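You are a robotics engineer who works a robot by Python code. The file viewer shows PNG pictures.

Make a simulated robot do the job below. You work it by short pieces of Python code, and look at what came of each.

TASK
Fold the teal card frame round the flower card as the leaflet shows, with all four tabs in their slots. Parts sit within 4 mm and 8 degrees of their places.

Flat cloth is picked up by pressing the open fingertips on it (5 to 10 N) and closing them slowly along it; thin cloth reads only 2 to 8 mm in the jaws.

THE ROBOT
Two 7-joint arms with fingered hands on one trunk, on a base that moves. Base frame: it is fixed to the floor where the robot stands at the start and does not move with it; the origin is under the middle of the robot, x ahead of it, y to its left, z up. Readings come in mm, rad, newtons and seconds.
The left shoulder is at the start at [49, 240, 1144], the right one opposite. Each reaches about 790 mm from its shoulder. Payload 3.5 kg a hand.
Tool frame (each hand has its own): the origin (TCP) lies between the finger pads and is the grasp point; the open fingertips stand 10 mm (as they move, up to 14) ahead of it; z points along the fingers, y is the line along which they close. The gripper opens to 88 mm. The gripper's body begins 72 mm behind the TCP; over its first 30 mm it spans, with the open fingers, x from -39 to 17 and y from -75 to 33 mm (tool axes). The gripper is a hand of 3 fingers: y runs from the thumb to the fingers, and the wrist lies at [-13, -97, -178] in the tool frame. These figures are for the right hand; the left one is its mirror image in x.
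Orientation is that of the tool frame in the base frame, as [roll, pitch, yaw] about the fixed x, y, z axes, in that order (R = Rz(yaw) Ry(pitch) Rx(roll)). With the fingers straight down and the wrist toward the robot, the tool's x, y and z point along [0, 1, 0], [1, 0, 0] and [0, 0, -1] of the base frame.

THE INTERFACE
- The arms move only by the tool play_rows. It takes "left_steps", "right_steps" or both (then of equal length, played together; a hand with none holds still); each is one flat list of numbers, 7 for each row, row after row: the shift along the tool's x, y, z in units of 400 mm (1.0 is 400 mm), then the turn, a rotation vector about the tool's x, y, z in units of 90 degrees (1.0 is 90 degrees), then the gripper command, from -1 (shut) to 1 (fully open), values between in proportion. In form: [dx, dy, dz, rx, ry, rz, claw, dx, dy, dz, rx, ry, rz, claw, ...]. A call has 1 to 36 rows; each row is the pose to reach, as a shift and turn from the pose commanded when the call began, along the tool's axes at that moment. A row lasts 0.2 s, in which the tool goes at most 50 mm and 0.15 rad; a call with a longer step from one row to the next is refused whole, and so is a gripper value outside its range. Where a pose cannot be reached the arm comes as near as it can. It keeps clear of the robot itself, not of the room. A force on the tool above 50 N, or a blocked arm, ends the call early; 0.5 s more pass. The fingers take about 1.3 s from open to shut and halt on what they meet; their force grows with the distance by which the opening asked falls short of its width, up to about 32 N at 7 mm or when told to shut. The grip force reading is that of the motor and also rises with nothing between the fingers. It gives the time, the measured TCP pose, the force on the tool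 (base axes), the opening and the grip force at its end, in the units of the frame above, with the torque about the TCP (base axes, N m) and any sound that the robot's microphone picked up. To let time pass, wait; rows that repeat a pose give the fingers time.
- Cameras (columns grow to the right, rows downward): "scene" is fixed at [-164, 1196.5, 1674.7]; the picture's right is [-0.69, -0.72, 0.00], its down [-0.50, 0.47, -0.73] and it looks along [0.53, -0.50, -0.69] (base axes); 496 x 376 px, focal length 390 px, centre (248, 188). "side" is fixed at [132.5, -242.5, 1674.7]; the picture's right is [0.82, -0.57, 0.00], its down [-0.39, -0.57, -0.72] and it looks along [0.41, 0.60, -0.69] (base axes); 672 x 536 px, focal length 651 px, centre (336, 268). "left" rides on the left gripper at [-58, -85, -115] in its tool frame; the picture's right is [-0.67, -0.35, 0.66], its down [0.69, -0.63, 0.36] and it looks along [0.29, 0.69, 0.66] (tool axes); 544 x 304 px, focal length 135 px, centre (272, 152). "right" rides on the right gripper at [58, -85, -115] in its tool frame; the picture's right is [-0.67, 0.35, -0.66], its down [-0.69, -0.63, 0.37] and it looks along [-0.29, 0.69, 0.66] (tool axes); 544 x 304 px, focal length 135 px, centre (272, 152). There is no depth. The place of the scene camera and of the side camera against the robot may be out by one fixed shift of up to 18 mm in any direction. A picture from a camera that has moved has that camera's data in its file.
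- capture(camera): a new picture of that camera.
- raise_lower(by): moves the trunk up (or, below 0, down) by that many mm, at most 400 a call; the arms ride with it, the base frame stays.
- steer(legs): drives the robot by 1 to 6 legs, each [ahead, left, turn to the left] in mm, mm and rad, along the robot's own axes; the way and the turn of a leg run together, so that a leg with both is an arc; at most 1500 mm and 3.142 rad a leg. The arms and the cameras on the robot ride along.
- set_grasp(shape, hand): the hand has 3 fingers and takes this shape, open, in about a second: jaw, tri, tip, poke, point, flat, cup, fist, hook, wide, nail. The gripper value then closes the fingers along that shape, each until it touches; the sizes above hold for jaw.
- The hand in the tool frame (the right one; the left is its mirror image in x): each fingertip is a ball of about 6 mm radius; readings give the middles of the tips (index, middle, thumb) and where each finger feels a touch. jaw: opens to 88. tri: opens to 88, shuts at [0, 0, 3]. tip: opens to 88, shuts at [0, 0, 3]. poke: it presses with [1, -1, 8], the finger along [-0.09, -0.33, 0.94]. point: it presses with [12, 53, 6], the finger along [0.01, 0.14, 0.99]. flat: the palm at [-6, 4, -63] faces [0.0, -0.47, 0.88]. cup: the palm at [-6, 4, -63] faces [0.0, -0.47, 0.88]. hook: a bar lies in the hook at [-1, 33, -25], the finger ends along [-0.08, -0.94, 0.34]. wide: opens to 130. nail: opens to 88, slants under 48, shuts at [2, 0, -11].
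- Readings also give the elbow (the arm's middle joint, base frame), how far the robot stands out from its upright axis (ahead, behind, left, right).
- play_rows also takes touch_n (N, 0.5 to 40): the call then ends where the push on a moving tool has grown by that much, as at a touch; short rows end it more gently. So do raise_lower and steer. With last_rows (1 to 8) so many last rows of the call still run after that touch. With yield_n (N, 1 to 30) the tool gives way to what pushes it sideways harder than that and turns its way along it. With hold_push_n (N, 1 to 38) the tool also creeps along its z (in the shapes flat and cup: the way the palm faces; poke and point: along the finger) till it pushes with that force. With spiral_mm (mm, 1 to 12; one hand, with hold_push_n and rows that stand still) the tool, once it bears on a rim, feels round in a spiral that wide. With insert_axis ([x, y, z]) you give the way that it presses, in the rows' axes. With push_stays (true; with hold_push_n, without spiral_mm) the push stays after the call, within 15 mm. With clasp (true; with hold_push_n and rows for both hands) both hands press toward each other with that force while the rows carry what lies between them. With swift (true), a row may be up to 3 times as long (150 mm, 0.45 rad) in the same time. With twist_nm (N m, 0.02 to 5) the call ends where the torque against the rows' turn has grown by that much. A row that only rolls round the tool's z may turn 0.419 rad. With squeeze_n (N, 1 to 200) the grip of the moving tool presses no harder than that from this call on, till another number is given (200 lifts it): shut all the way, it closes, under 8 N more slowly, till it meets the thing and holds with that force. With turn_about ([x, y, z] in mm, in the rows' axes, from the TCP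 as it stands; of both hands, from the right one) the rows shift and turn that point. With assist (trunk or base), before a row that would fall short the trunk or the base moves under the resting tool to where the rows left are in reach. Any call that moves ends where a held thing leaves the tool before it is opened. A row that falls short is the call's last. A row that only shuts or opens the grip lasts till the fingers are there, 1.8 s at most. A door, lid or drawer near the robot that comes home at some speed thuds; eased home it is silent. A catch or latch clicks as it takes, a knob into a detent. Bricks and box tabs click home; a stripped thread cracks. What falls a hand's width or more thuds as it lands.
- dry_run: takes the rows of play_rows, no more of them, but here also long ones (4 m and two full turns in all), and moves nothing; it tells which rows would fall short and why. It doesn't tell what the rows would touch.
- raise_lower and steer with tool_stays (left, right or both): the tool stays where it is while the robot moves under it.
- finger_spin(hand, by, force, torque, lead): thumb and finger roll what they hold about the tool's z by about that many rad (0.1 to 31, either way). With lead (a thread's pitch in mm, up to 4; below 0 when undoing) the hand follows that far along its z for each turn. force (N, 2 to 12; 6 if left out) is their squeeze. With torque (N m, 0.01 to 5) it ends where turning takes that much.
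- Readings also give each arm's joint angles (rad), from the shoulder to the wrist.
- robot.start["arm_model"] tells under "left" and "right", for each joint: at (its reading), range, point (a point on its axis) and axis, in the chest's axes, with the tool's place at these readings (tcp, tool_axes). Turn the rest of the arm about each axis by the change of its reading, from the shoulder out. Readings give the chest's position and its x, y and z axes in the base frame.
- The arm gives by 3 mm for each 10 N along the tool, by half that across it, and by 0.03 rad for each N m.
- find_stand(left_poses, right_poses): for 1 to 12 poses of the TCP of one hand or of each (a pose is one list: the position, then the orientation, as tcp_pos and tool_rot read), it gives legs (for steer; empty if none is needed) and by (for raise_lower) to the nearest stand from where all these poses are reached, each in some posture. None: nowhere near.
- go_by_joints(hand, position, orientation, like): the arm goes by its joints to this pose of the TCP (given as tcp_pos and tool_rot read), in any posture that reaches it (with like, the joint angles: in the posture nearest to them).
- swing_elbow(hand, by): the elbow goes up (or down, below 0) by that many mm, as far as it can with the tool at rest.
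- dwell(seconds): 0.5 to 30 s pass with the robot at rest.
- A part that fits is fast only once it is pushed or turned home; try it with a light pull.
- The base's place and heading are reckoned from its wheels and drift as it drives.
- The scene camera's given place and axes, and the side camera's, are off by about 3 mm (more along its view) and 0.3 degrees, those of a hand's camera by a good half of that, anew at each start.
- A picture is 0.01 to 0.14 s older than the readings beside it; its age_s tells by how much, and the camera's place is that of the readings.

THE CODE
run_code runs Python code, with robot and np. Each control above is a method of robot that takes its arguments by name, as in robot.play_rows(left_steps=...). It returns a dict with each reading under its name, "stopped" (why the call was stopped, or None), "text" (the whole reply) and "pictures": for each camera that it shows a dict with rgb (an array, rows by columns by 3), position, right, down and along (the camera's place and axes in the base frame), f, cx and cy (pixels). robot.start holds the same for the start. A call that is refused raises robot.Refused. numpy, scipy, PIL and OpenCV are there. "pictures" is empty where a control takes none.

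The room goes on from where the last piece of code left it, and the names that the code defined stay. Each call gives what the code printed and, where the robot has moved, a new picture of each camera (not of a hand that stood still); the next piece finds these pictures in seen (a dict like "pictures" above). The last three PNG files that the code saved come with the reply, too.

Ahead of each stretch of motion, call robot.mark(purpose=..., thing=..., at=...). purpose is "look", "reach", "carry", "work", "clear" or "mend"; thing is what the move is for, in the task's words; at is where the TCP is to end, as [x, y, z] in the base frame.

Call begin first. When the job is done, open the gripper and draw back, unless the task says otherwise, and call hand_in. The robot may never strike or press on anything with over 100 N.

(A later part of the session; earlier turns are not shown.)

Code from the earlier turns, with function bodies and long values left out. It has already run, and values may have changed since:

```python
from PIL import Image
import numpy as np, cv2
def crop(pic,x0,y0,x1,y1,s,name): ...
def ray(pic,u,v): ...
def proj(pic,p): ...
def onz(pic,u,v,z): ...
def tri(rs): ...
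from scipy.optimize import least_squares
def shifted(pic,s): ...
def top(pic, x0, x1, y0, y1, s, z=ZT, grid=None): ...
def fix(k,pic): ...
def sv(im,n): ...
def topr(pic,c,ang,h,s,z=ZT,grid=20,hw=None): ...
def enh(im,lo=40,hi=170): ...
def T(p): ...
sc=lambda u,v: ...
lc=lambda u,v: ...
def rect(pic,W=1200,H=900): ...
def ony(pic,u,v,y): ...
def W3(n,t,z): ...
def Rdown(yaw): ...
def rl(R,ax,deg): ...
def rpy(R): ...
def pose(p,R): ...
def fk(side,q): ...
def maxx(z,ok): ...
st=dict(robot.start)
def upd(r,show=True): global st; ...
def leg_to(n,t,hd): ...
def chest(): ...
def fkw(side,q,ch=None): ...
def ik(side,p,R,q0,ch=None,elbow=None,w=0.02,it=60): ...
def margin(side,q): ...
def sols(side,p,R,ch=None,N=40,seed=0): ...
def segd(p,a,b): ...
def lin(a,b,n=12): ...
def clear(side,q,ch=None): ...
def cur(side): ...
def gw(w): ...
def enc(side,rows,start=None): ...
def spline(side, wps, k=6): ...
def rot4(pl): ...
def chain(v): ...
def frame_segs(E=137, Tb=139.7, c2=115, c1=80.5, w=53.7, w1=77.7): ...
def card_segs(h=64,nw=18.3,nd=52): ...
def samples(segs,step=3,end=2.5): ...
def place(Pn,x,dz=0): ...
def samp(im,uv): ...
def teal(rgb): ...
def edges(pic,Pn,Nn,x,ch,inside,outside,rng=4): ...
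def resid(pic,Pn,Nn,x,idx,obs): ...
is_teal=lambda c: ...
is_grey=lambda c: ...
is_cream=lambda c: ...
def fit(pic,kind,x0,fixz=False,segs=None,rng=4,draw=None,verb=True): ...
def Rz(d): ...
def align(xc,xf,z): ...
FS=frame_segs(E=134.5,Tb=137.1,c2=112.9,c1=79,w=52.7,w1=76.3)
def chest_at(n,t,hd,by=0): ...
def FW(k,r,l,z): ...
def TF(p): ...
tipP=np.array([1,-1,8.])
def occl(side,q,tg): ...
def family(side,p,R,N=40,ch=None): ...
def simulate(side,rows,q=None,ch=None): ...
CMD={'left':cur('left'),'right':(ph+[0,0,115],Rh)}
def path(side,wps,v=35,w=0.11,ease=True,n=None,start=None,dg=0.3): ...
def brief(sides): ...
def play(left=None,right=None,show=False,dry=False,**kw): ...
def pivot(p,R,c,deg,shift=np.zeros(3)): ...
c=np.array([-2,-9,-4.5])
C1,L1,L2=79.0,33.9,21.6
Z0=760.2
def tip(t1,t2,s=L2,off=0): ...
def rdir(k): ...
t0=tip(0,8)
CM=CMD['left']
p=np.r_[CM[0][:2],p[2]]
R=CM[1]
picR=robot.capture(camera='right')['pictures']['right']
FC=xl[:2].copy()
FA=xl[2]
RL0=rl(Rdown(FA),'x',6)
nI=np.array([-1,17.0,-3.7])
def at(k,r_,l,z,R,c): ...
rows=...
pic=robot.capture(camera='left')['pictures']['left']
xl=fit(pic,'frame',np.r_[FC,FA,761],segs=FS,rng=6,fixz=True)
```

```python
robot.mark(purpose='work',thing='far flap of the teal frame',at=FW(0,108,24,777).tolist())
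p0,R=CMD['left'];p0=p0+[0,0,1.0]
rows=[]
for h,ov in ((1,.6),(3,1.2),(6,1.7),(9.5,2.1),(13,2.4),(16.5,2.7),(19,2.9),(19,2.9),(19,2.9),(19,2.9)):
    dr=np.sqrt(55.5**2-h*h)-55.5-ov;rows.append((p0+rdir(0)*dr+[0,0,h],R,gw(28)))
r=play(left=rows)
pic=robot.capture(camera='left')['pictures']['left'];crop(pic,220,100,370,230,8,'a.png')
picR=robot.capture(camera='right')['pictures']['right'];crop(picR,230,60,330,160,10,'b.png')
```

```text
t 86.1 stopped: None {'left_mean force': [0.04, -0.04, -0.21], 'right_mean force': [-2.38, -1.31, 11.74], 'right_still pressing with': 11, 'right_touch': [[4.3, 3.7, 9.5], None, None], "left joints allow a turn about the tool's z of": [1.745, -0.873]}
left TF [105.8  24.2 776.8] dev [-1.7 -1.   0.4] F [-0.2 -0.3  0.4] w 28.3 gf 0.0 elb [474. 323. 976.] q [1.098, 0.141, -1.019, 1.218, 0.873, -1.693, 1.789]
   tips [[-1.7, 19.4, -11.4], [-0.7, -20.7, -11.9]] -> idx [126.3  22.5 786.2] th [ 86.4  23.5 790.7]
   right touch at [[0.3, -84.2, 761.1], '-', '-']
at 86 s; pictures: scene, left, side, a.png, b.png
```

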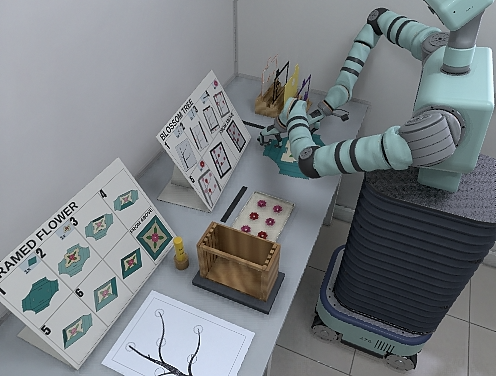

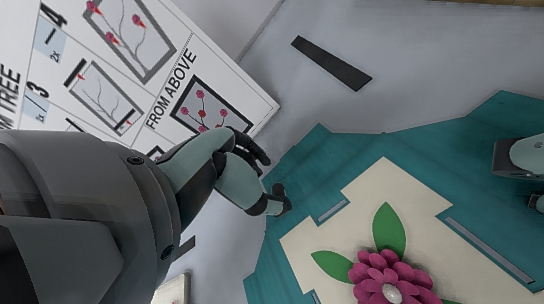

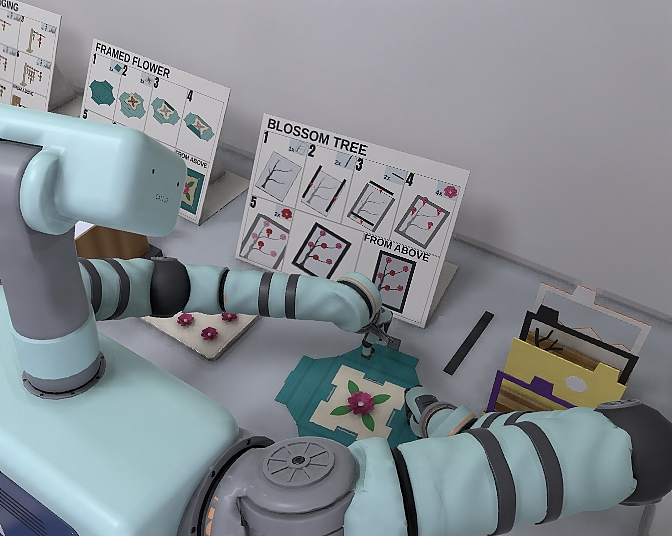

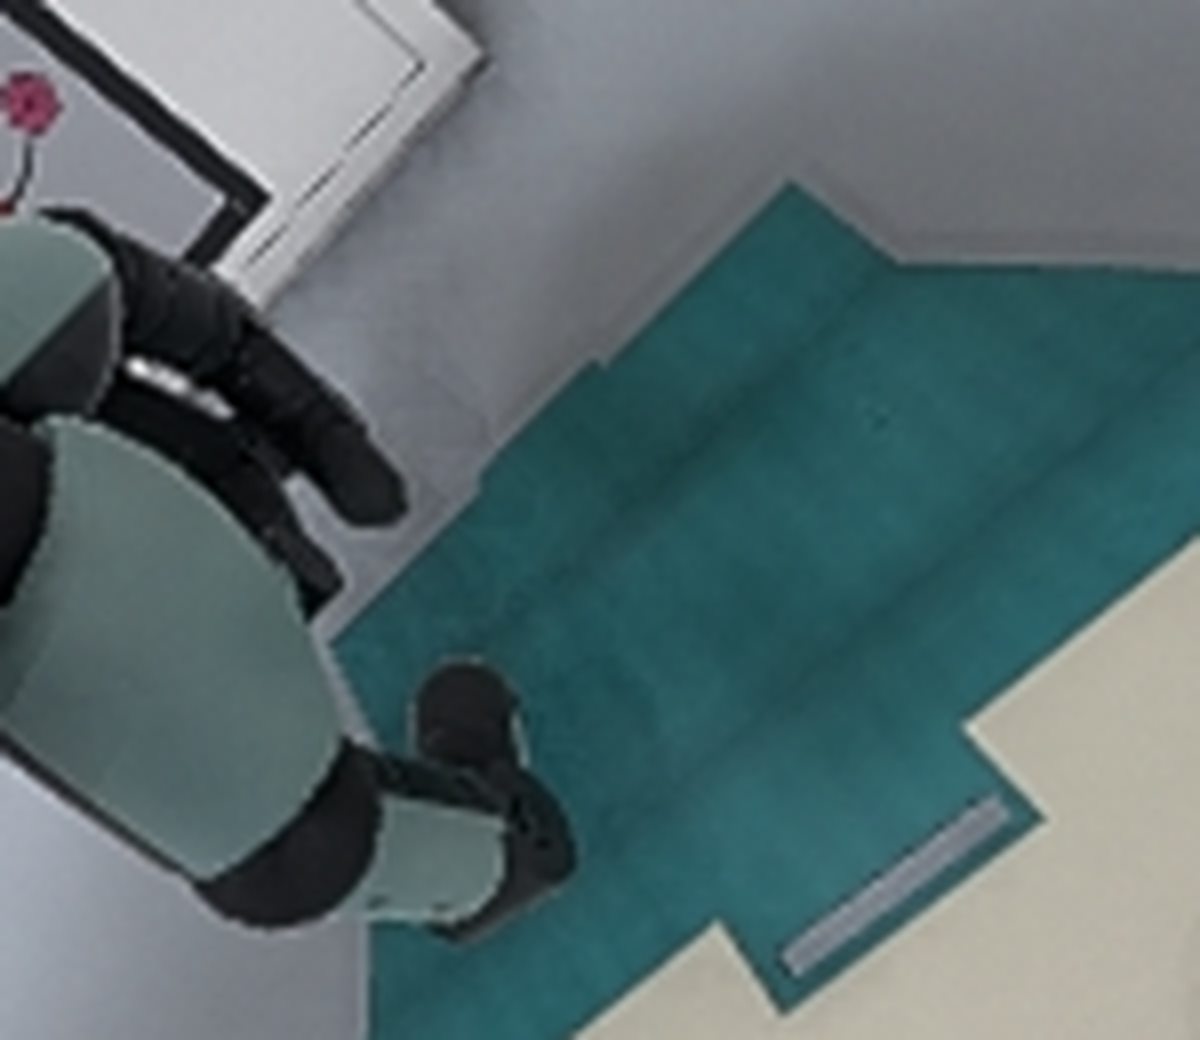

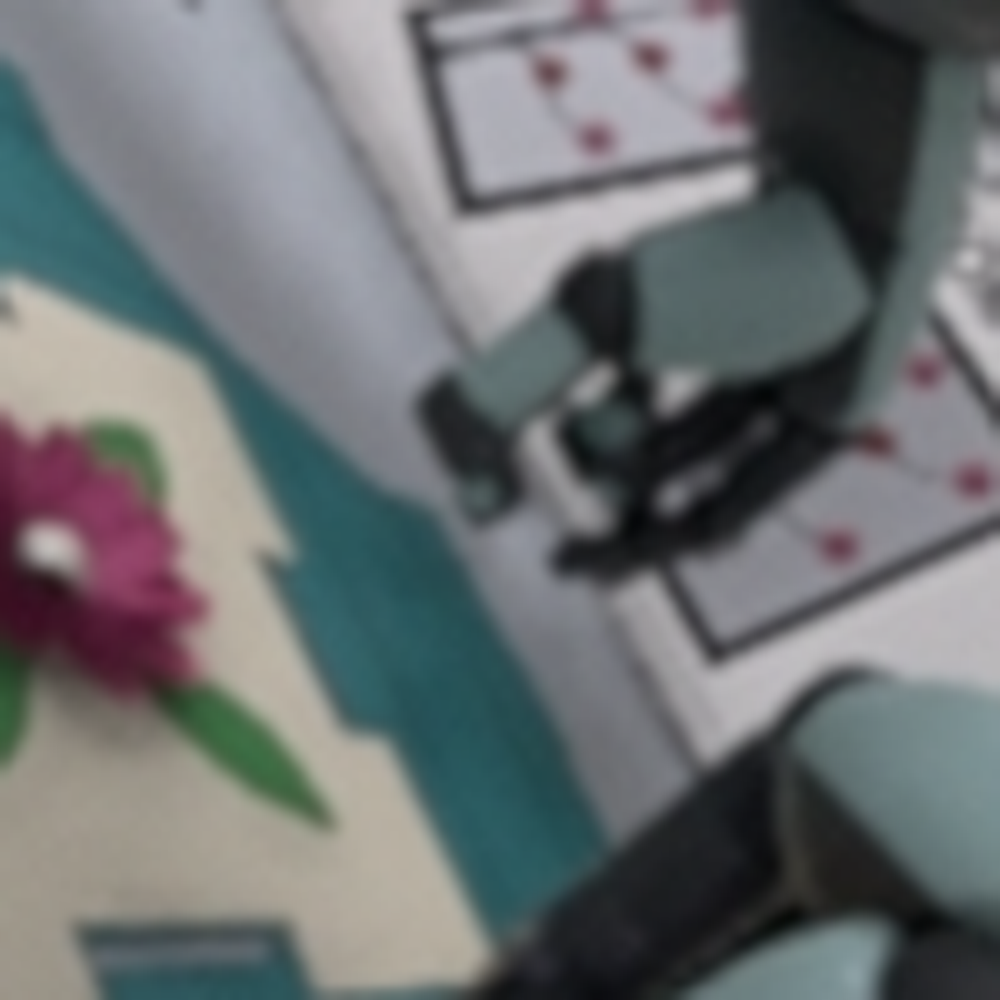

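```python
WF,W1F,TB,TW=52.7,76.3,2.6,13.5
def flap_pts(t1,t2):
    a=tip(t1,t2,0);b=tip(t1,t2);c=tip(t1,t2,L2+TB)
    return [(C1,-W1F,Z0),(a[0],-WF,a[1]),(b[0],-WF,b[1]),(b[0],-TW-.5,b[1]),(c[0],-TW+.5,c[1]),(c[0],TW-.5,c[1]),(b[0],TW+.5,b[1]),(b[0],WF,b[1]),(a[0],WF,a[1]),(C1,W1F,Z0)]
def FWx(x,k,r,l,z):
    a=np.radians(x[2]+90*k);return W3(x[0]+r*np.cos(a)-l*np.sin(a),x[1]+r*np.sin(a)+l*np.cos(a),z+(x[3]-761))
def overlay(pic,x,k,angs,box,s,cols=((255,0,0),(255,255,0),(0,0,255),(255,0,255))):
    x0,y0,x1,y1=box;im=np.array(Image.fromarray(pic['rgb'][y0:y1,x0:x1]).resize(((x1-x0)*s,(y1-y0)*s),Image.LANCZOS));im=(255*(im/255.)**.7).astype(np.uint8)
    for (t1,t2),col in zip(angs,cols):
        uv=(proj(pic,np.array([FWx(x,k,*q) for q in flap_pts(t1,t2)]))-[x0,y0])*s
        cv2.polylines(im,[(uv*16).astype(np.int32)],True,col,1,cv2.LINE_AA,4);cv2.line(im,tuple((uv[1]*16).astype(int)),tuple((uv[8]*16).astype(int)),col,1,cv2.LINE_AA,4)
    return im
def flap_fit(cams,k,a0,rng=3):
    a=np.array(a0,float)
    def pts(a,x):
        Q=np.array([FWx(x,k,*q) for q in flap_pts(*a)]);out=[];tg=[]
        for i,n_ in ((0,8),(1,5),(2,9),(4,5),(6,9),(7,5),(8,8)):
            for u in np.linspace(.15,.85,n_): out.append(Q[i]*(1-u)+Q[i+1]*u);tg.append(out[-1]+(Q[i+1]-Q[i])*.01)
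        return np.array(out),np.array(tg)
    for it in range(4):
        O=[]
        for pic,x in cams:
            Q,Q2=pts(a,x);uv=proj(pic,Q);d=proj(pic,Q2)-uv;d/=np.linalg.norm(d,axis=1)[:,None]+1e-9;nr=np.c_[d[:,1],-d[:,0]]
            g=rng if it==0 else 1.5;us=np.linspace(-g-2,g+2,31);UV=uv[:,None]+nr[:,None]*us[None,:,None]
            rg=np.stack([samp(pic['rgb'][...,c].astype(float),UV) for c in range(3)],-1);idx=[];ob=[]
            for i in range(len(Q)):
                if np.isnan(rg[i]).any():continue
                A_,B_=rg[i,:3].mean(0),rg[i,-3:].mean(0)
                if not((is_teal(A_) and not is_teal(B_) and B_[0]>70) or (is_teal(B_) and not is_teal(A_) and A_[0]>70)):continue
                f=(rg[i,:,0]-B_[0])/(A_[0]-B_[0]);j=np.where((f[:-1]>=.5)&(f[1:]<.5))[0]
                if len(j)!=1:continue
                j=j[0];w=(f[j]-.5)/(f[j]-f[j+1]);idx.append(i);ob.append(UV[i,j]*(1-w)+UV[i,j+1]*w)
            O.append((np.array(idx,int),np.array(ob).reshape(-1,2),nr))
        fn=lambda a:np.concatenate([((proj(pic,pts(a,x)[0][idx])-ob)*nr[idx]).sum(1) for (pic,x),(idx,ob,nr) in zip(cams,O) if len(idx)])
        sol=least_squares(fn,a,loss='soft_l1',f_scale=.3);a=sol.x
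    print('flap',k,'angles',a,'tip',tip(*a),'n',[len(o[0]) for o in O],'rms',fn(a).std().round(2));return a
def segs_of(ks): return [s for i,s in enumerate(FS) if i//7 in ks]
sd=fix('side',robot.capture(camera='side')['pictures']['side'])
xl=fit(pic,'frame',[591,33.5,6.8,761],segs=segs_of((1,2,3)),fixz=True);xcl=fit(pic,'card',np.r_[xl[:3],762.3],fixz=True,verb=False)
xr=fit(picR,'frame',[589,31,6.8,760.3],segs=segs_of((1,2,3)),verb=False)
xs=fit(sd,'frame',[595,25,6,754],segs=segs_of((1,2,3)),verb=False,rng=8,fixz=True);xs=fit(sd,'frame',xs,segs=segs_of((1,2,3)),verb=False,fixz=True)
for cams in ([(pic,xl)],[(picR,xr)],[(sd,xs)],[(pic,xl),(picR,xr),(sd,xs)]): a=flap_fit(cams,0,(3,3),rng=5)
sv(overlay(pic,xl,0,[(0,0),a],(240,100,400,250),7),'a.png');sv(overlay(picR,xr,0,[(0,0),a],(230,60,330,160),9),'b.png');sv(overlay(sd,xs,0,[(0,0),a],(330,310,440,400),9),'c.png')
```

```text
frame [591.08  34.97   7.68 761.  ] n 48 rms 0.38
   {0: 0.1, 1: -0.2, 2: 0.6, 18: 0.9, 19: -0.3, 20: 0.2}
card [590.12  34.51   8.22 762.3 ] n 65 rms 0.19
frame [587.8   32.43   7.38 761.17] n 130 rms 0.36
frame [593.09  30.8    6.7  754.  ] n 78 rms 0.77
frame [593.09  30.8    6.7  754.  ] n 78 rms 0.77
flap 0 angles [ 4.46 -9.27] tip [134.32 761.03] n [43] rms 0.32
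flap 0 angles [ 1.04 -0.99] tip [134.49 760.83] n [30] rms 0.19
flap 0 angles [2.43 5.37] tip [134.27 764.56] n [31] rms 1.33
flap 0 angles [ 1.99 -3.05] tip [134.48 760.98] n [43, 30, 35] rms 0.93
at 86 s; pictures: a.png, b.png, c.png
```

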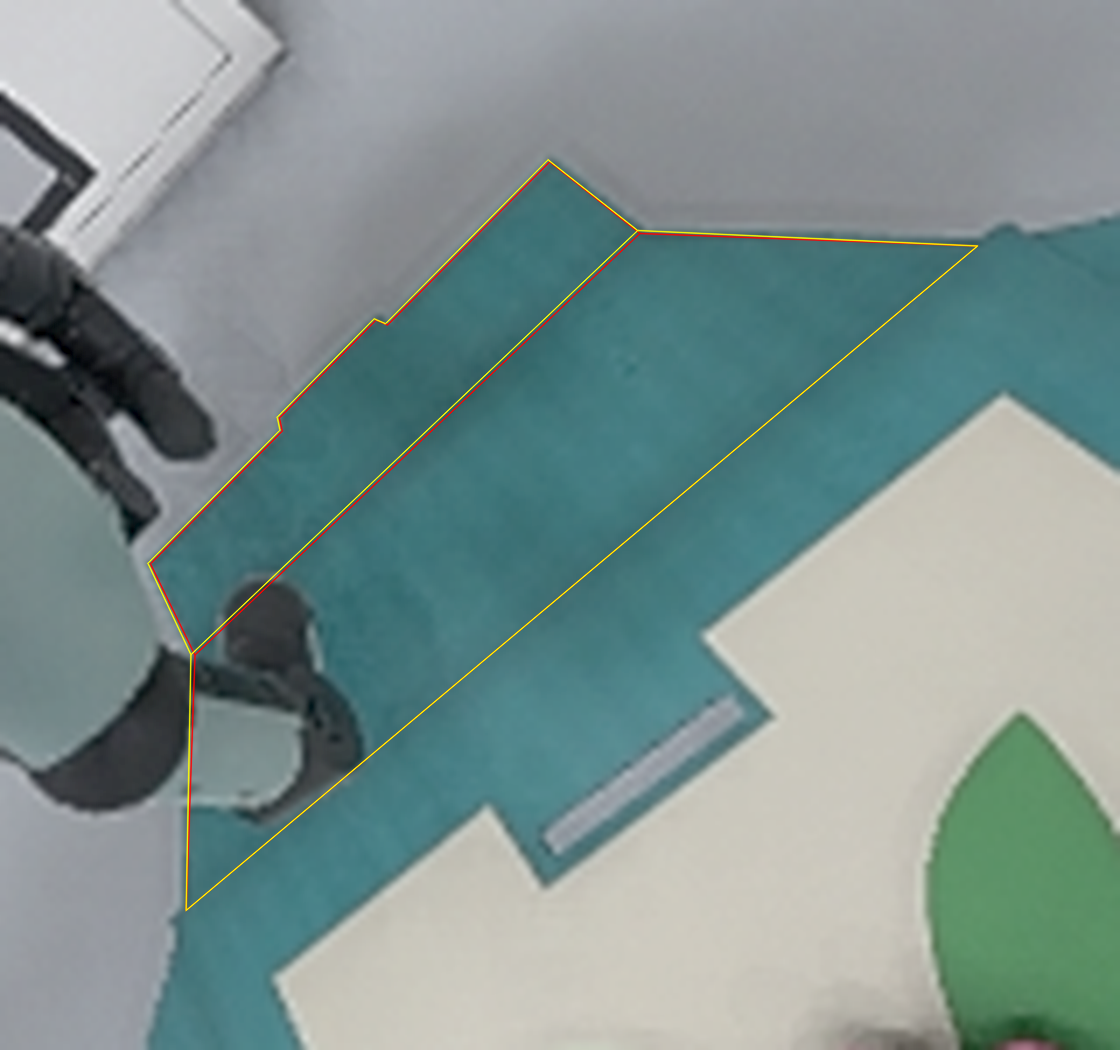

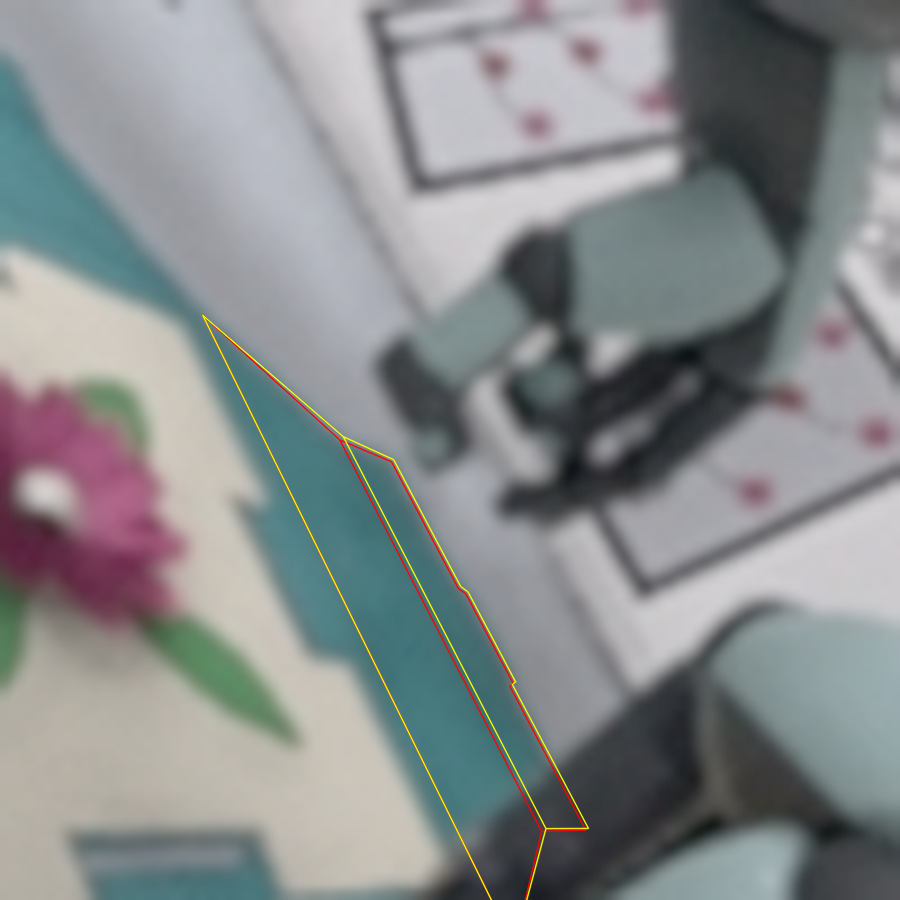

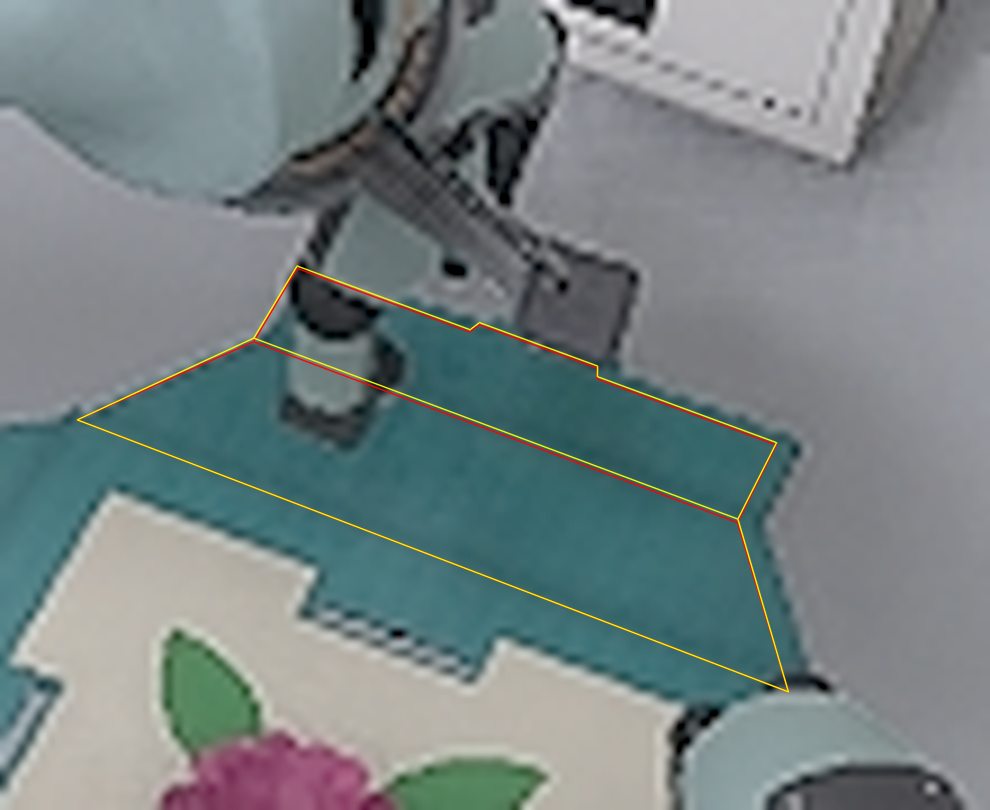

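```python
FC=np.array([590.6,34.7]);FA=7.55
robot.mark(purpose='mend',thing='far flap of the teal frame',at=FW(0,118,24,757).tolist())
RL0=rl(Rdown(FA),'x',1.5);nI=np.array([-1,19.8,-4.2])
rows=path('left',[(at(0,138,24,768,RL0,nI),RL0,gw(34)),(at(0,138,24,761.5,RL0,nI),RL0,gw(34))],v=7,w=.06,ease=False,dg=1)
r=play(left=rows+[rows[-1]])
p,R=CMD['left']
r=play(left=[(p,R,gw(34))]*5,hold_push_n=6)
```

```text
t 87.1 stopped: None {'right_still pressing with': 11, 'right_touch': [[4.1, 3.7, 9.1], None, None], "left joints allow a turn about the tool's z of": [1.92, -0.698]}
left TF [116.3  25.4 759.2] dev [-1.8  0.2  1.4] F [ 0.3  0.1 -1.2] w 33.9 gf 0.0 elb [465. 323. 970.] q [1.073, 0.134, -1.072, 1.189, 0.749, -1.62, 1.831]
   tips [[-0.5, 23.3, -11.2], [-1.1, -24.6, -11.7]] -> idx [139.9  24.9 769.8] th [ 92.   24.2 771.5]
   right touch at [[2.4, -84.3, 761.6], '-', '-']
t 88.6 stopped: None {'left_mean force': [0.63, 0.17, 4.03], 'left_touch': [[-3.7, 19.9, -4.8], None, [1.2, -20.4, -4.7]], 'right_mean force': [-1.17, -1.15, 11.01], 'right_still pressing with': 11, 'right_touch': [[4.0, 4.4, 8.8], None, None], "left joints allow a turn about the tool's z of": [1.92, -0.698]}
left TF [118.   23.7 755.2] dev [ 0.2 -1.3  1.8] F [ 2.  -1.2  6.7] w 34.1 gf 0.0 elb [467. 323. 970.] q [1.073, 0.129, -1.073, 1.176, 0.74, -1.606, 1.827]
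   tips [[-0.5, 23.3, -11.2], [-1.1, -24.6, -11.7]] -> idx [141.5  23.2 765.9] th [ 93.6  22.7 767.4]
   left touch at [[138.0, 20.0, 759.6], '-', [97.7, 25.0, 760.3]]
   right touch at [[2.5, -84.2, 761.8], '-', '-']
at 89 s; pictures: scene, left, side
```

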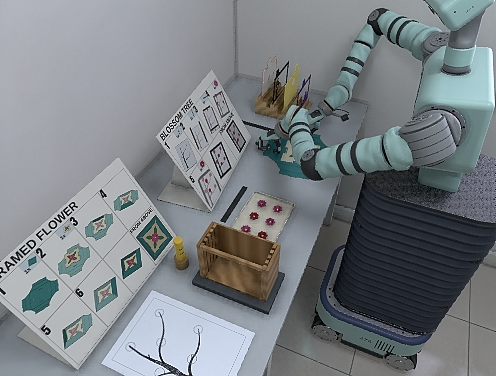

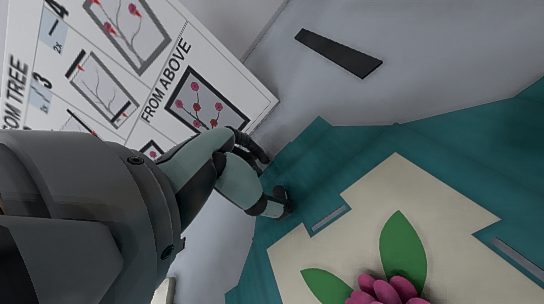

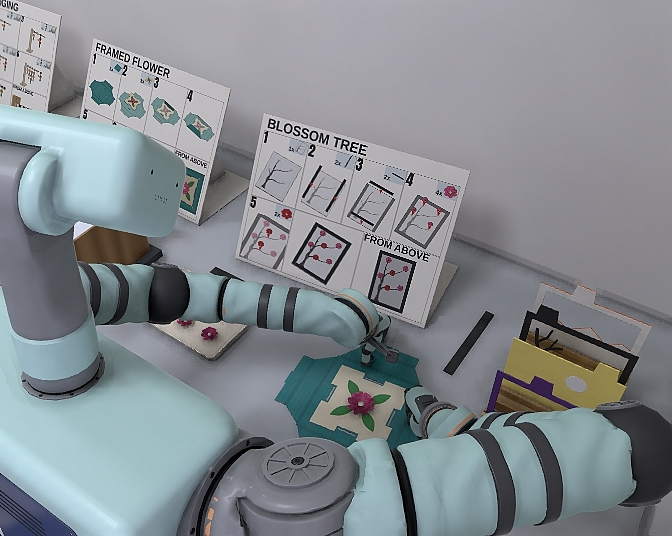

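```python
robot.mark(purpose='work',thing='far flap of the teal frame',at=FW(0,117,24,761).tolist())
p,R=CMD['left'];y=R[:,1].copy();y[2]=0;p1=p-y*1.0
c=np.array([-1,-16,-4.5])
rows=[(p1,R,-1)]*5+[(*pivot(p1,R,c,-a),-1) for a in (1.5,3,4.5,6,7.5,9,10.5,10.5,10.5,10.5)]
r=play(left=rows,hold_push_n=7,squeeze_n=6)
def look(k,a0,boxL=(230,90,390,240),boxR=(230,60,330,160),fitf=True,draw=True):
    global pic,picR,xl,xr,a
    pic=robot.capture(camera='left')['pictures']['left'];picR=robot.capture(camera='right')['pictures']['right']
    oth=segs_of([i for i in range(4) if i!=k and i not in done])
    if fitf:
        xr=fit(picR,'frame',xr,segs=oth,verb=False)
        xl=np.r_[xr[:3]+dLR,761]
        try: fit(pic,'card',np.r_[xl[:3],762.3],fixz=True,verb=False)
        except Exception as e: print('no card fit')
    try: a=flap_fit([(pic,xl),(picR,xr)],k,a0,rng=5)
    except Exception as e: print('no flap fit',e);a=a0
    sv(overlay(pic,xl,k,[a] if draw else [],boxL,7),'a.png');sv(overlay(picR,xr,k,[a] if draw else [],boxR,9),'b.png')
done=[];dLR=np.array([2.8,2.3,0.17])
look(0,(0,10))
```

```text
t 92.1 stopped: None {'left_mean force': [0.33, 0.4, 7.83], 'left_touch': [[1.4, 16.4, -5.5], None, [1.1, -15.1, -7.2]], 'right_mean force': [1.9, 3.07, 9.77], 'right_still pressing with': 11, 'right_touch': [[6.1, -7.0, 5.8], None, None], "left joints allow a turn about the tool's z of": [1.222, -0.873]}
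left TF [116.2  24.3 756.5] dev [-1.5 -0.9  1.9] F [2.4 0.8 6.1] w 23.6 gf 6.1 elb [457. 328. 958.] q [1.03, 0.141, -1.141, 1.258, 0.543, -1.62, 1.948]
   tips [[-2.6, 19.0, -10.2], [-2.2, -13.7, -13.2]] -> idx [133.5  21.7 769.5] th [100.7  22.1 767.5]
   left touch at [[131.6, 25.7, 764.4], '-', [100.2, 25.4, 761.3]]
   right touch at [[-8.4, -87.4, 762.4], '-', '-']
frame [585.51  31.32   7.54 759.74] n 101 rms 0.31
card [587.77  35.16   8.25 762.3 ] n 59 rms 0.2
flap 0 angles [-0.07 10.24] tip [134.16 763.97] n [35, 18] rms 0.62
at 92 s; pictures: scene, left, side, a.png, b.png
```

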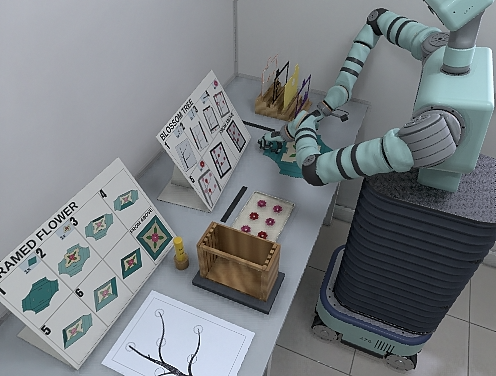

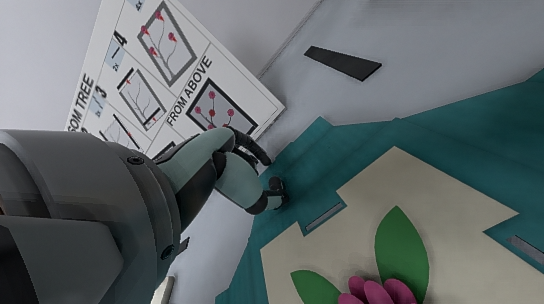

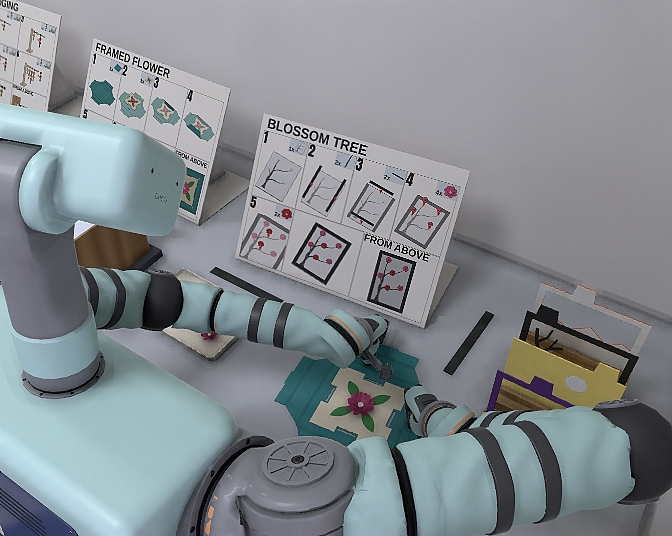

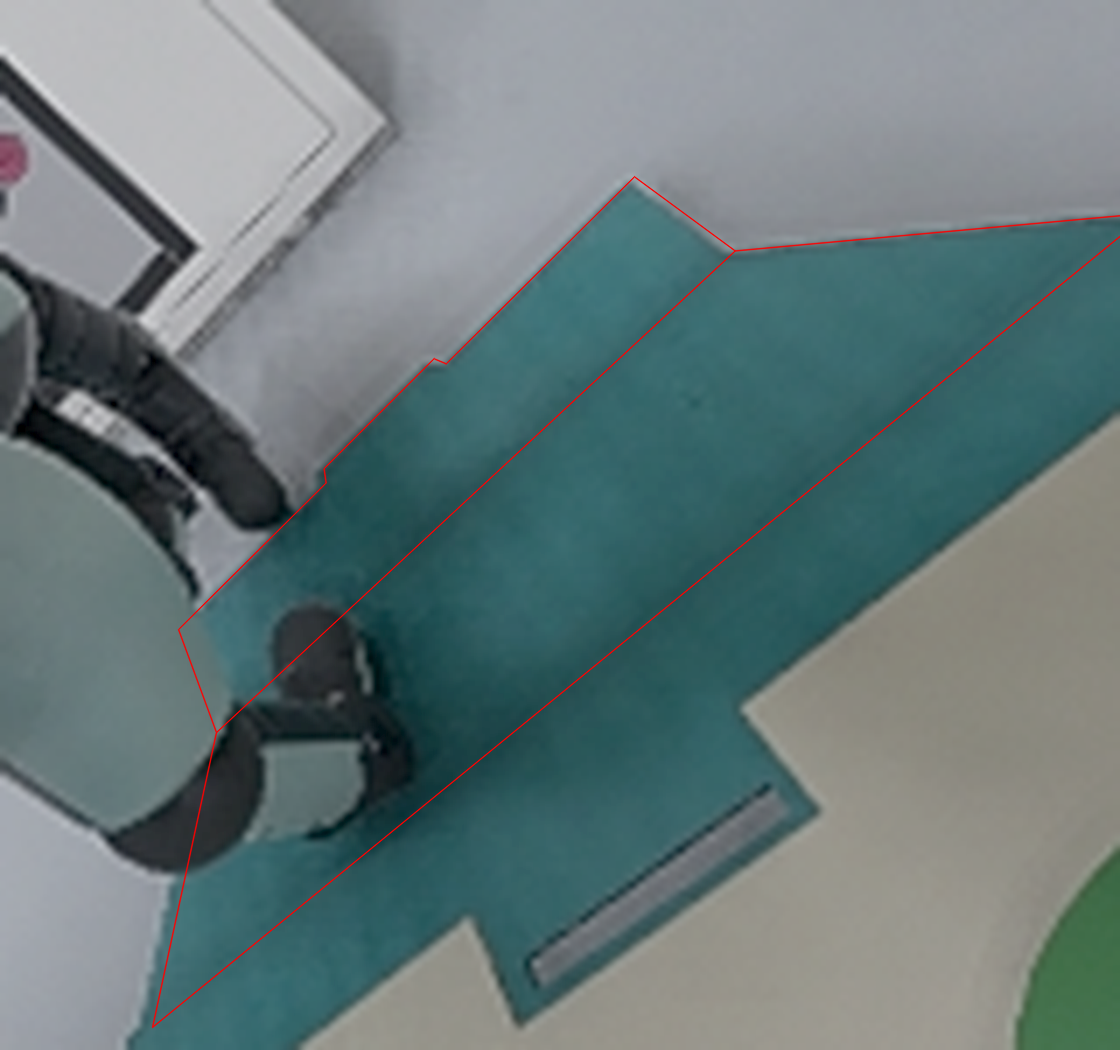

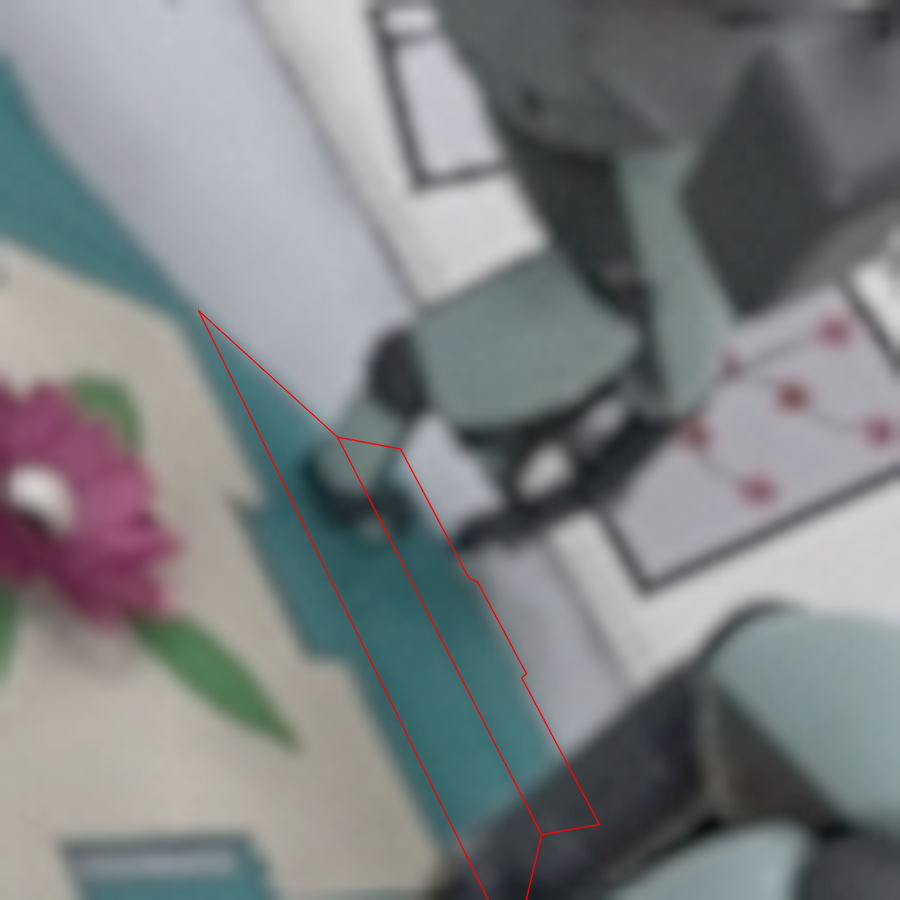

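```python
p,R=CMD['left'];c=np.array([-1,-30,-9.])
rows=[(*pivot(p,R,c,-a_),-1) for a_ in (1.5,3.5,5.5,7.5,9.5,11.5,13.5,15,15,15,15)]
r=play(left=rows,hold_push_n=7)
look(0,(0,30))
```

```text
t 93.0 stopped: stopped in row 3 (left hand): the held thing left the tool; the commanded pose is now the measured one {'left_touch': [None, None, [-0.2, -29.9, -9.4]], 'right_still pressing with': 11, 'right_touch': [[6.5, -5.8, 5.8], None, None], "left joints allow a turn about the tool's z of": [1.222, -0.873], 'stopped in row 3 (left hand)': 'the held thing left the tool; the commanded pose is now the measured one'}
left TF [116.1  25.  757.3] dev [0. 0. 0.] F [ 0.1 -0.7  1. ] w 15.9 gf 6.4 elb [456. 332. 958.] q [1.023, 0.14, -1.147, 1.267, 0.518, -1.625, 1.96]
   tips [[-2.4, 11.8, -12.2], [-2.4, -10.7, -13.8]] -> idx [125.6  22.6 771.3] th [103.2  22.6 769.1]
   left touch at ['-', '-', [85.0, 24.9, 761.5]]
   right touch at [[-7.9, -86.5, 762.6], '-', '-']
frame [585.41  31.17   7.59 759.67] n 122 rms 0.33
card [587.66  34.77   8.36 762.3 ] n 59 rms 0.23
flap 0 angles [0.2  1.81] tip [134.49 761.08] n [36, 18] rms 0.55
at 93 s; pictures: scene, left, side, a.png, b.png
```

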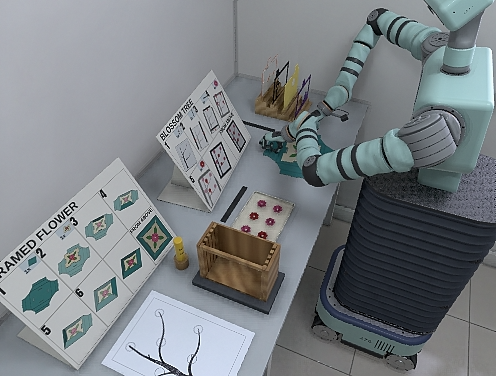

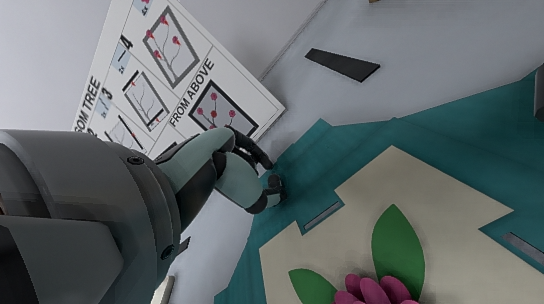

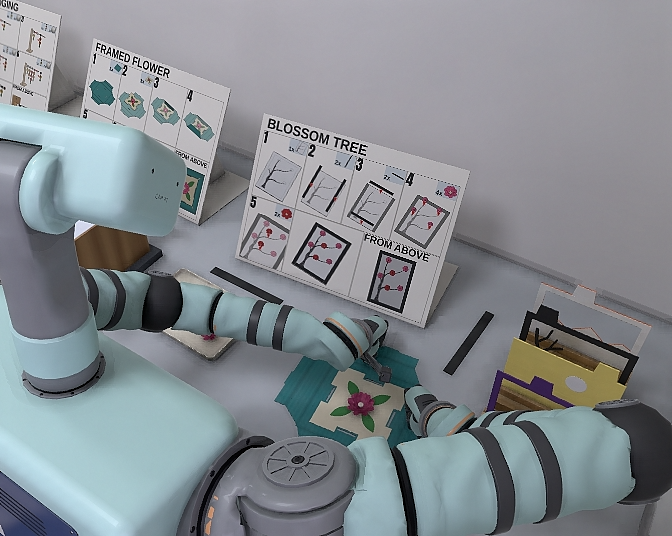

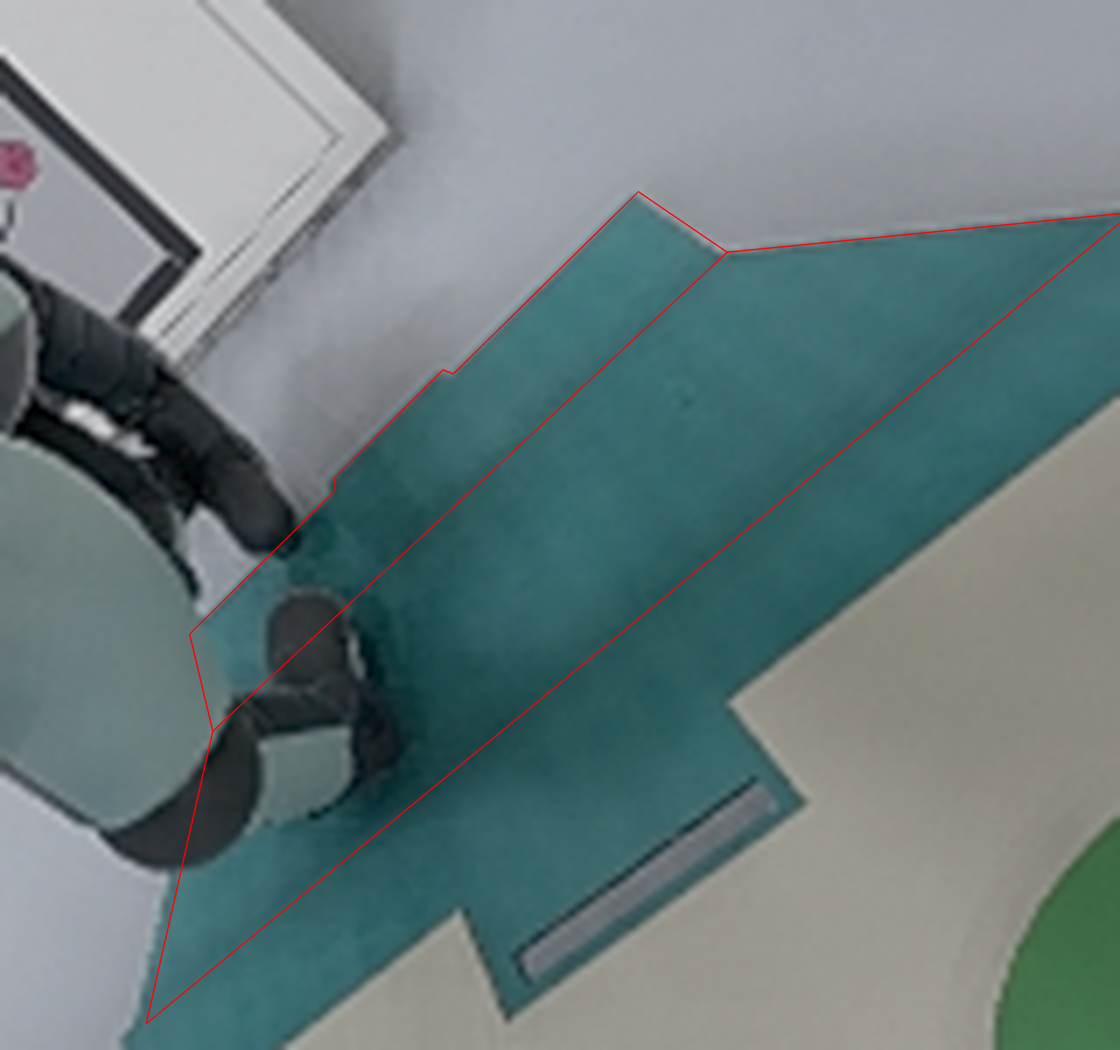

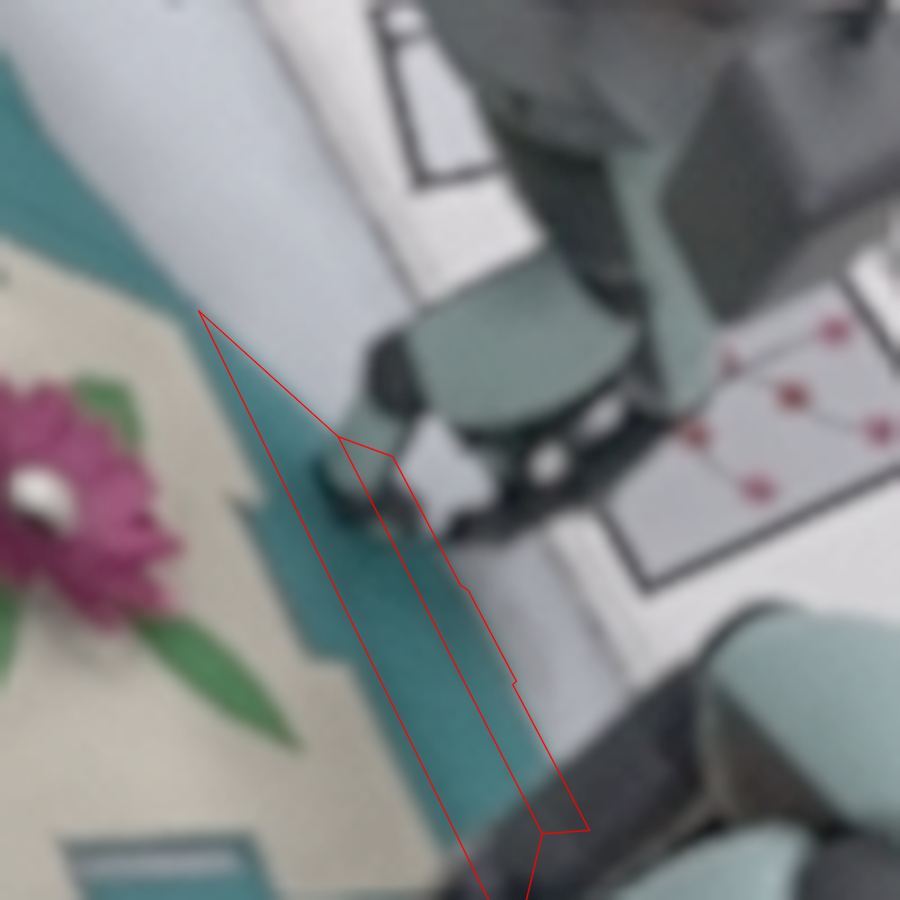

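```python
brief(['left','right'])
FC=np.array([588.2,34.8]);FA=7.65
def FWa(ang,r,l,z,c=None):
    c=FC if c is None else c;a=np.radians(ang);return W3(c[0]+r*np.cos(a)-l*np.sin(a),c[1]+r*np.sin(a)+l*np.cos(a),z)
for ang in (75,90,180,190):
    q=np.array(st['left_joint angles'])
    for r_,z,tl in ((118,757,0),(112,765,20),(105,775,40),(65,765,20)):
        R=rl(Rdown(ang+180),'x',tl);p=FWa(ang,r_,24,z)
        q,e=ik('left',p,R,q,elbow=W3(400,420,1000));J=fkw('left',q)[2];print(ang,r_,tl,round(e,1),q,round(margin('left',q),2),T(J[3]).round(),T(J[5]).round())
```

```text
left TF [116.1  25.  757.3] dev [0. 0. 0.] F [ 0.1 -0.7  1. ] w 15.9 gf 6.4 elb [456. 332. 958.] q [1.023, 0.14, -1.147, 1.267, 0.518, -1.625, 1.96]
   tips [[-2.4, 11.8, -12.2], [-2.4, -10.7, -13.8]] -> idx [125.6  22.6 771.3] th [103.2  22.6 769.1]
right TF [ -0.4 -89.  769.5] dev [-2.2 -0.3  4.1] F [ 0.2  2.1 10.4] w 0.0 gf 0.2 elb [ 450. -326. 1146.] q [1.429, 1.143, -2.087, 1.986, -0.431, -0.482, 2.201]
   tips [[3.0, -7.8, -0.7], [5.1, -3.2, -35.0]] -> idx [ -8.4 -91.3 768.6] th [-11.8 -91.3 803.1]
75 118 0 0.0 [ 1.1   0.66 -1.27  1.48 -1.7   1.06  1.8 ] 1.03 [ 473.  468. 1020.] [633. 245. 935.]
75 112 20 0.0 [ 0.95  0.42 -0.95  1.52 -2.56  1.71  1.85] 0.3 [457. 415. 965.] [614. 175. 965.]
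75 105 40 0.1 [ 1.11  0.29 -1.13  1.44 -2.83  1.98  1.91] 0.03 [482. 364. 989.] [594. 100. 974.]
75 65 20 0.0 [ 1.01  0.32 -1.01  1.47 -2.57  1.67  1.94] 0.29 [465. 382. 967.] [602. 130. 965.]
90 118 0 0.0 [ 1.73  0.6  -2.24  1.72  0.27  0.1   1.11] 0.32 [ 527.  408. 1169.] [577. 250. 935.]
90 112 20 0.0 [ 1.97  0.32 -2.39  1.67 -0.97  0.21  2.62] 0.18 [ 525.  307. 1216.] [577. 177. 965.]
90 105 40 0.1 [ 1.1   0.31 -1.15  1.51 -2.83  2.    2.22] 0.03 [480. 370. 986.] [577. 100. 974.]
90 65 20 0.0 [ 0.99  0.35 -1.06  1.58 -2.63  1.62  2.31] 0.23 [461. 393. 964.] [577. 130. 965.]
180 118 0 0.0 [ 0.98  0.05 -1.49  1.75  0.98 -2.25  2.58] 0.42 [437. 304. 939.] [373.  23. 935.]
180 112 20 0.0 [ 1.04  0.09 -1.31  1.67  1.28 -2.1   2.35] 0.49 [453. 311. 955.] [446.  24. 965.]
180 105 40 0.0 [ 1.08  0.08 -1.17  1.45  1.62 -2.03  2.12] 0.48 [464. 305. 970.] [523.  24. 974.]
180 65 20 0.0 [ 1.06  0.09 -1.23  1.54  1.24 -2.    2.17] 0.49 [459. 309. 963.] [493.  24. 965.]
190 118 0 0.0 [ 1.   -0.07 -1.47  1.59  1.08 -2.36  2.78] 0.23 [430. 269. 943.] [379. -14. 935.]
190 112 20 0.0 [ 1.06  0.01 -1.3   1.56  1.32 -2.14  2.53] 0.41 [451. 286. 959.] [450.  -1. 965.]
190 105 40 0.0 [ 1.1   0.04 -1.16  1.4   1.6  -2.01  2.27] 0.44 [463. 293. 972.] [526.  12. 974.]
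190 65 20 0.0 [ 1.08  0.03 -1.23  1.46  1.27 -2.05  2.35] 0.44 [458. 292. 966.] [496.   7. 965.]
at 93 s; pictures: none, as the robot has not moved
```

```python
tI=np.array([-1,20.0,-4.6])   # index contact at opening 34
def drag_rows(a0,a1,N,yl0,yl1,yr0,yr1,rl_=(98,24),tiltL=8):
    Lr=[];Rr_=[];sp=np.ones(N);sp[[0,-1]]=.35;sp[[1,-2]]=.7;us=np.cumsum(sp)/sp.sum()
    for u in us:
        ang=a0+(a1-a0)*u
        R=rl(Rdown(yl0+(yl1-yl0)*u),'x',tiltL);Lr.append((FWa(ang,*rl_,760.5)-R@tI,R,gw(34)))
        Q=Rz(ang-a0);c=W3(FC[0],FC[1],0);R2=Rz((yr1-yr0)*u)@CMD['right'][1]
        Rr_.append((c+Q@(tipR-c)-R2@tipP,R2,1))
    return Lr,Rr_
tipR=cur('right')[0]+cur('right')[1]@tipP
Lr,Rr_=drag_rows(FA,88,20,FA,-92,45,55)
R0=rl(Rdown(FA),'x',8);pre=[(FWa(FA,98,24,760.5)-R0@tI,R0,gw(34))]
pre=path('left',pre,v=15,w=.1)
post=[(FWa(88,r_,24,z),rl(Rdown(-92),'x',tl),0) for r_,z,tl in ((118,757,0),(116,760,8),(114,763,16),(112,766,24),(108,770,32),(105,775,40))]
sm=simulate('left',pre+Lr+post)
for q,e in sm[len(pre)::4]+sm[-6:]: print(round(e,1),q,T(fkw('left',q)[2][3]).round())
sm=simulate('right',Rr_)
for q,e in sm[::5]+sm[-1:]: print('R',round(e,1),q,T(fkw('right',q)[2][3]).round(),clear('right',q))
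n0=len(pre);print(n0)
r=play(left=pre+Lr+post,right=[(*CMD['right'],1)]*n0+Rr_,dry=True)
```

```text
0.0 [ 0.99  0.15 -1.01  1.33  0.86 -1.77  1.82] [455. 333. 954.]
0.0 [ 0.96  0.35 -1.06  1.53  0.92 -1.56  1.45] [456. 394. 958.]
0.0 [ 0.95  0.52 -1.1   1.66  1.03 -1.33  1.  ] [453. 443. 972.]
0.0 [ 0.97  0.63 -1.14  1.71  1.22 -1.16  0.52] [451. 472. 988.]
0.0 [ 1.    0.67 -1.19  1.71  1.47 -1.11  0.04] [ 455.  481. 1000.]
0.0 [ 0.93  0.7  -1.14  1.7   1.65 -1.03 -0.36] [440. 493. 989.]
0.0 [ 1.28  0.47 -1.42  1.59  1.66 -1.51  0.23] [ 506.  399. 1044.]
0.0 [ 0.93  0.7  -1.14  1.7   1.65 -1.03 -0.36] [440. 493. 989.]
0.0 [ 1.02  0.66 -1.21  1.7   1.59 -1.14 -0.17] [ 460.  476. 1004.]
0.0 [ 1.11  0.61 -1.28  1.69  1.58 -1.26 -0.02] [ 478.  455. 1018.]
0.0 [ 1.2   0.55 -1.35  1.65  1.61 -1.38  0.12] [ 493.  430. 1031.]
0.0 [ 1.28  0.47 -1.42  1.59  1.66 -1.51  0.23] [ 506.  399. 1044.]
0.0 [ 1.36  0.38 -1.48  1.51  1.74 -1.63  0.32] [ 514.  368. 1056.]
R 0.0 [ 1.44  1.13 -2.1   1.98 -0.42 -0.48  2.19] [ 456. -327. 1145.] [265, 111, 64, 179]
R 0.0 [ 1.45  1.07 -2.05  1.86 -0.47 -0.35  2.2 ] [ 467. -313. 1141.] [253, 77, 46, 151]
R 0.0 [ 1.46  0.99 -2.02  1.75 -0.5  -0.26  2.2 ] [ 482. -293. 1135.] [237, 50, 38, 134]
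R 0.0 [ 1.49  0.9  -2.    1.66 -0.5  -0.2   2.2 ] [ 497. -268. 1131.] [224, 41, 42, 136]
R 0.0 [ 1.5   0.84 -2.01  1.63 -0.49 -0.19  2.2 ] [ 505. -252. 1129.] [218, 47, 51, 145]
6
every row is in reach
at 94 s; pictures: scene, left, side
```

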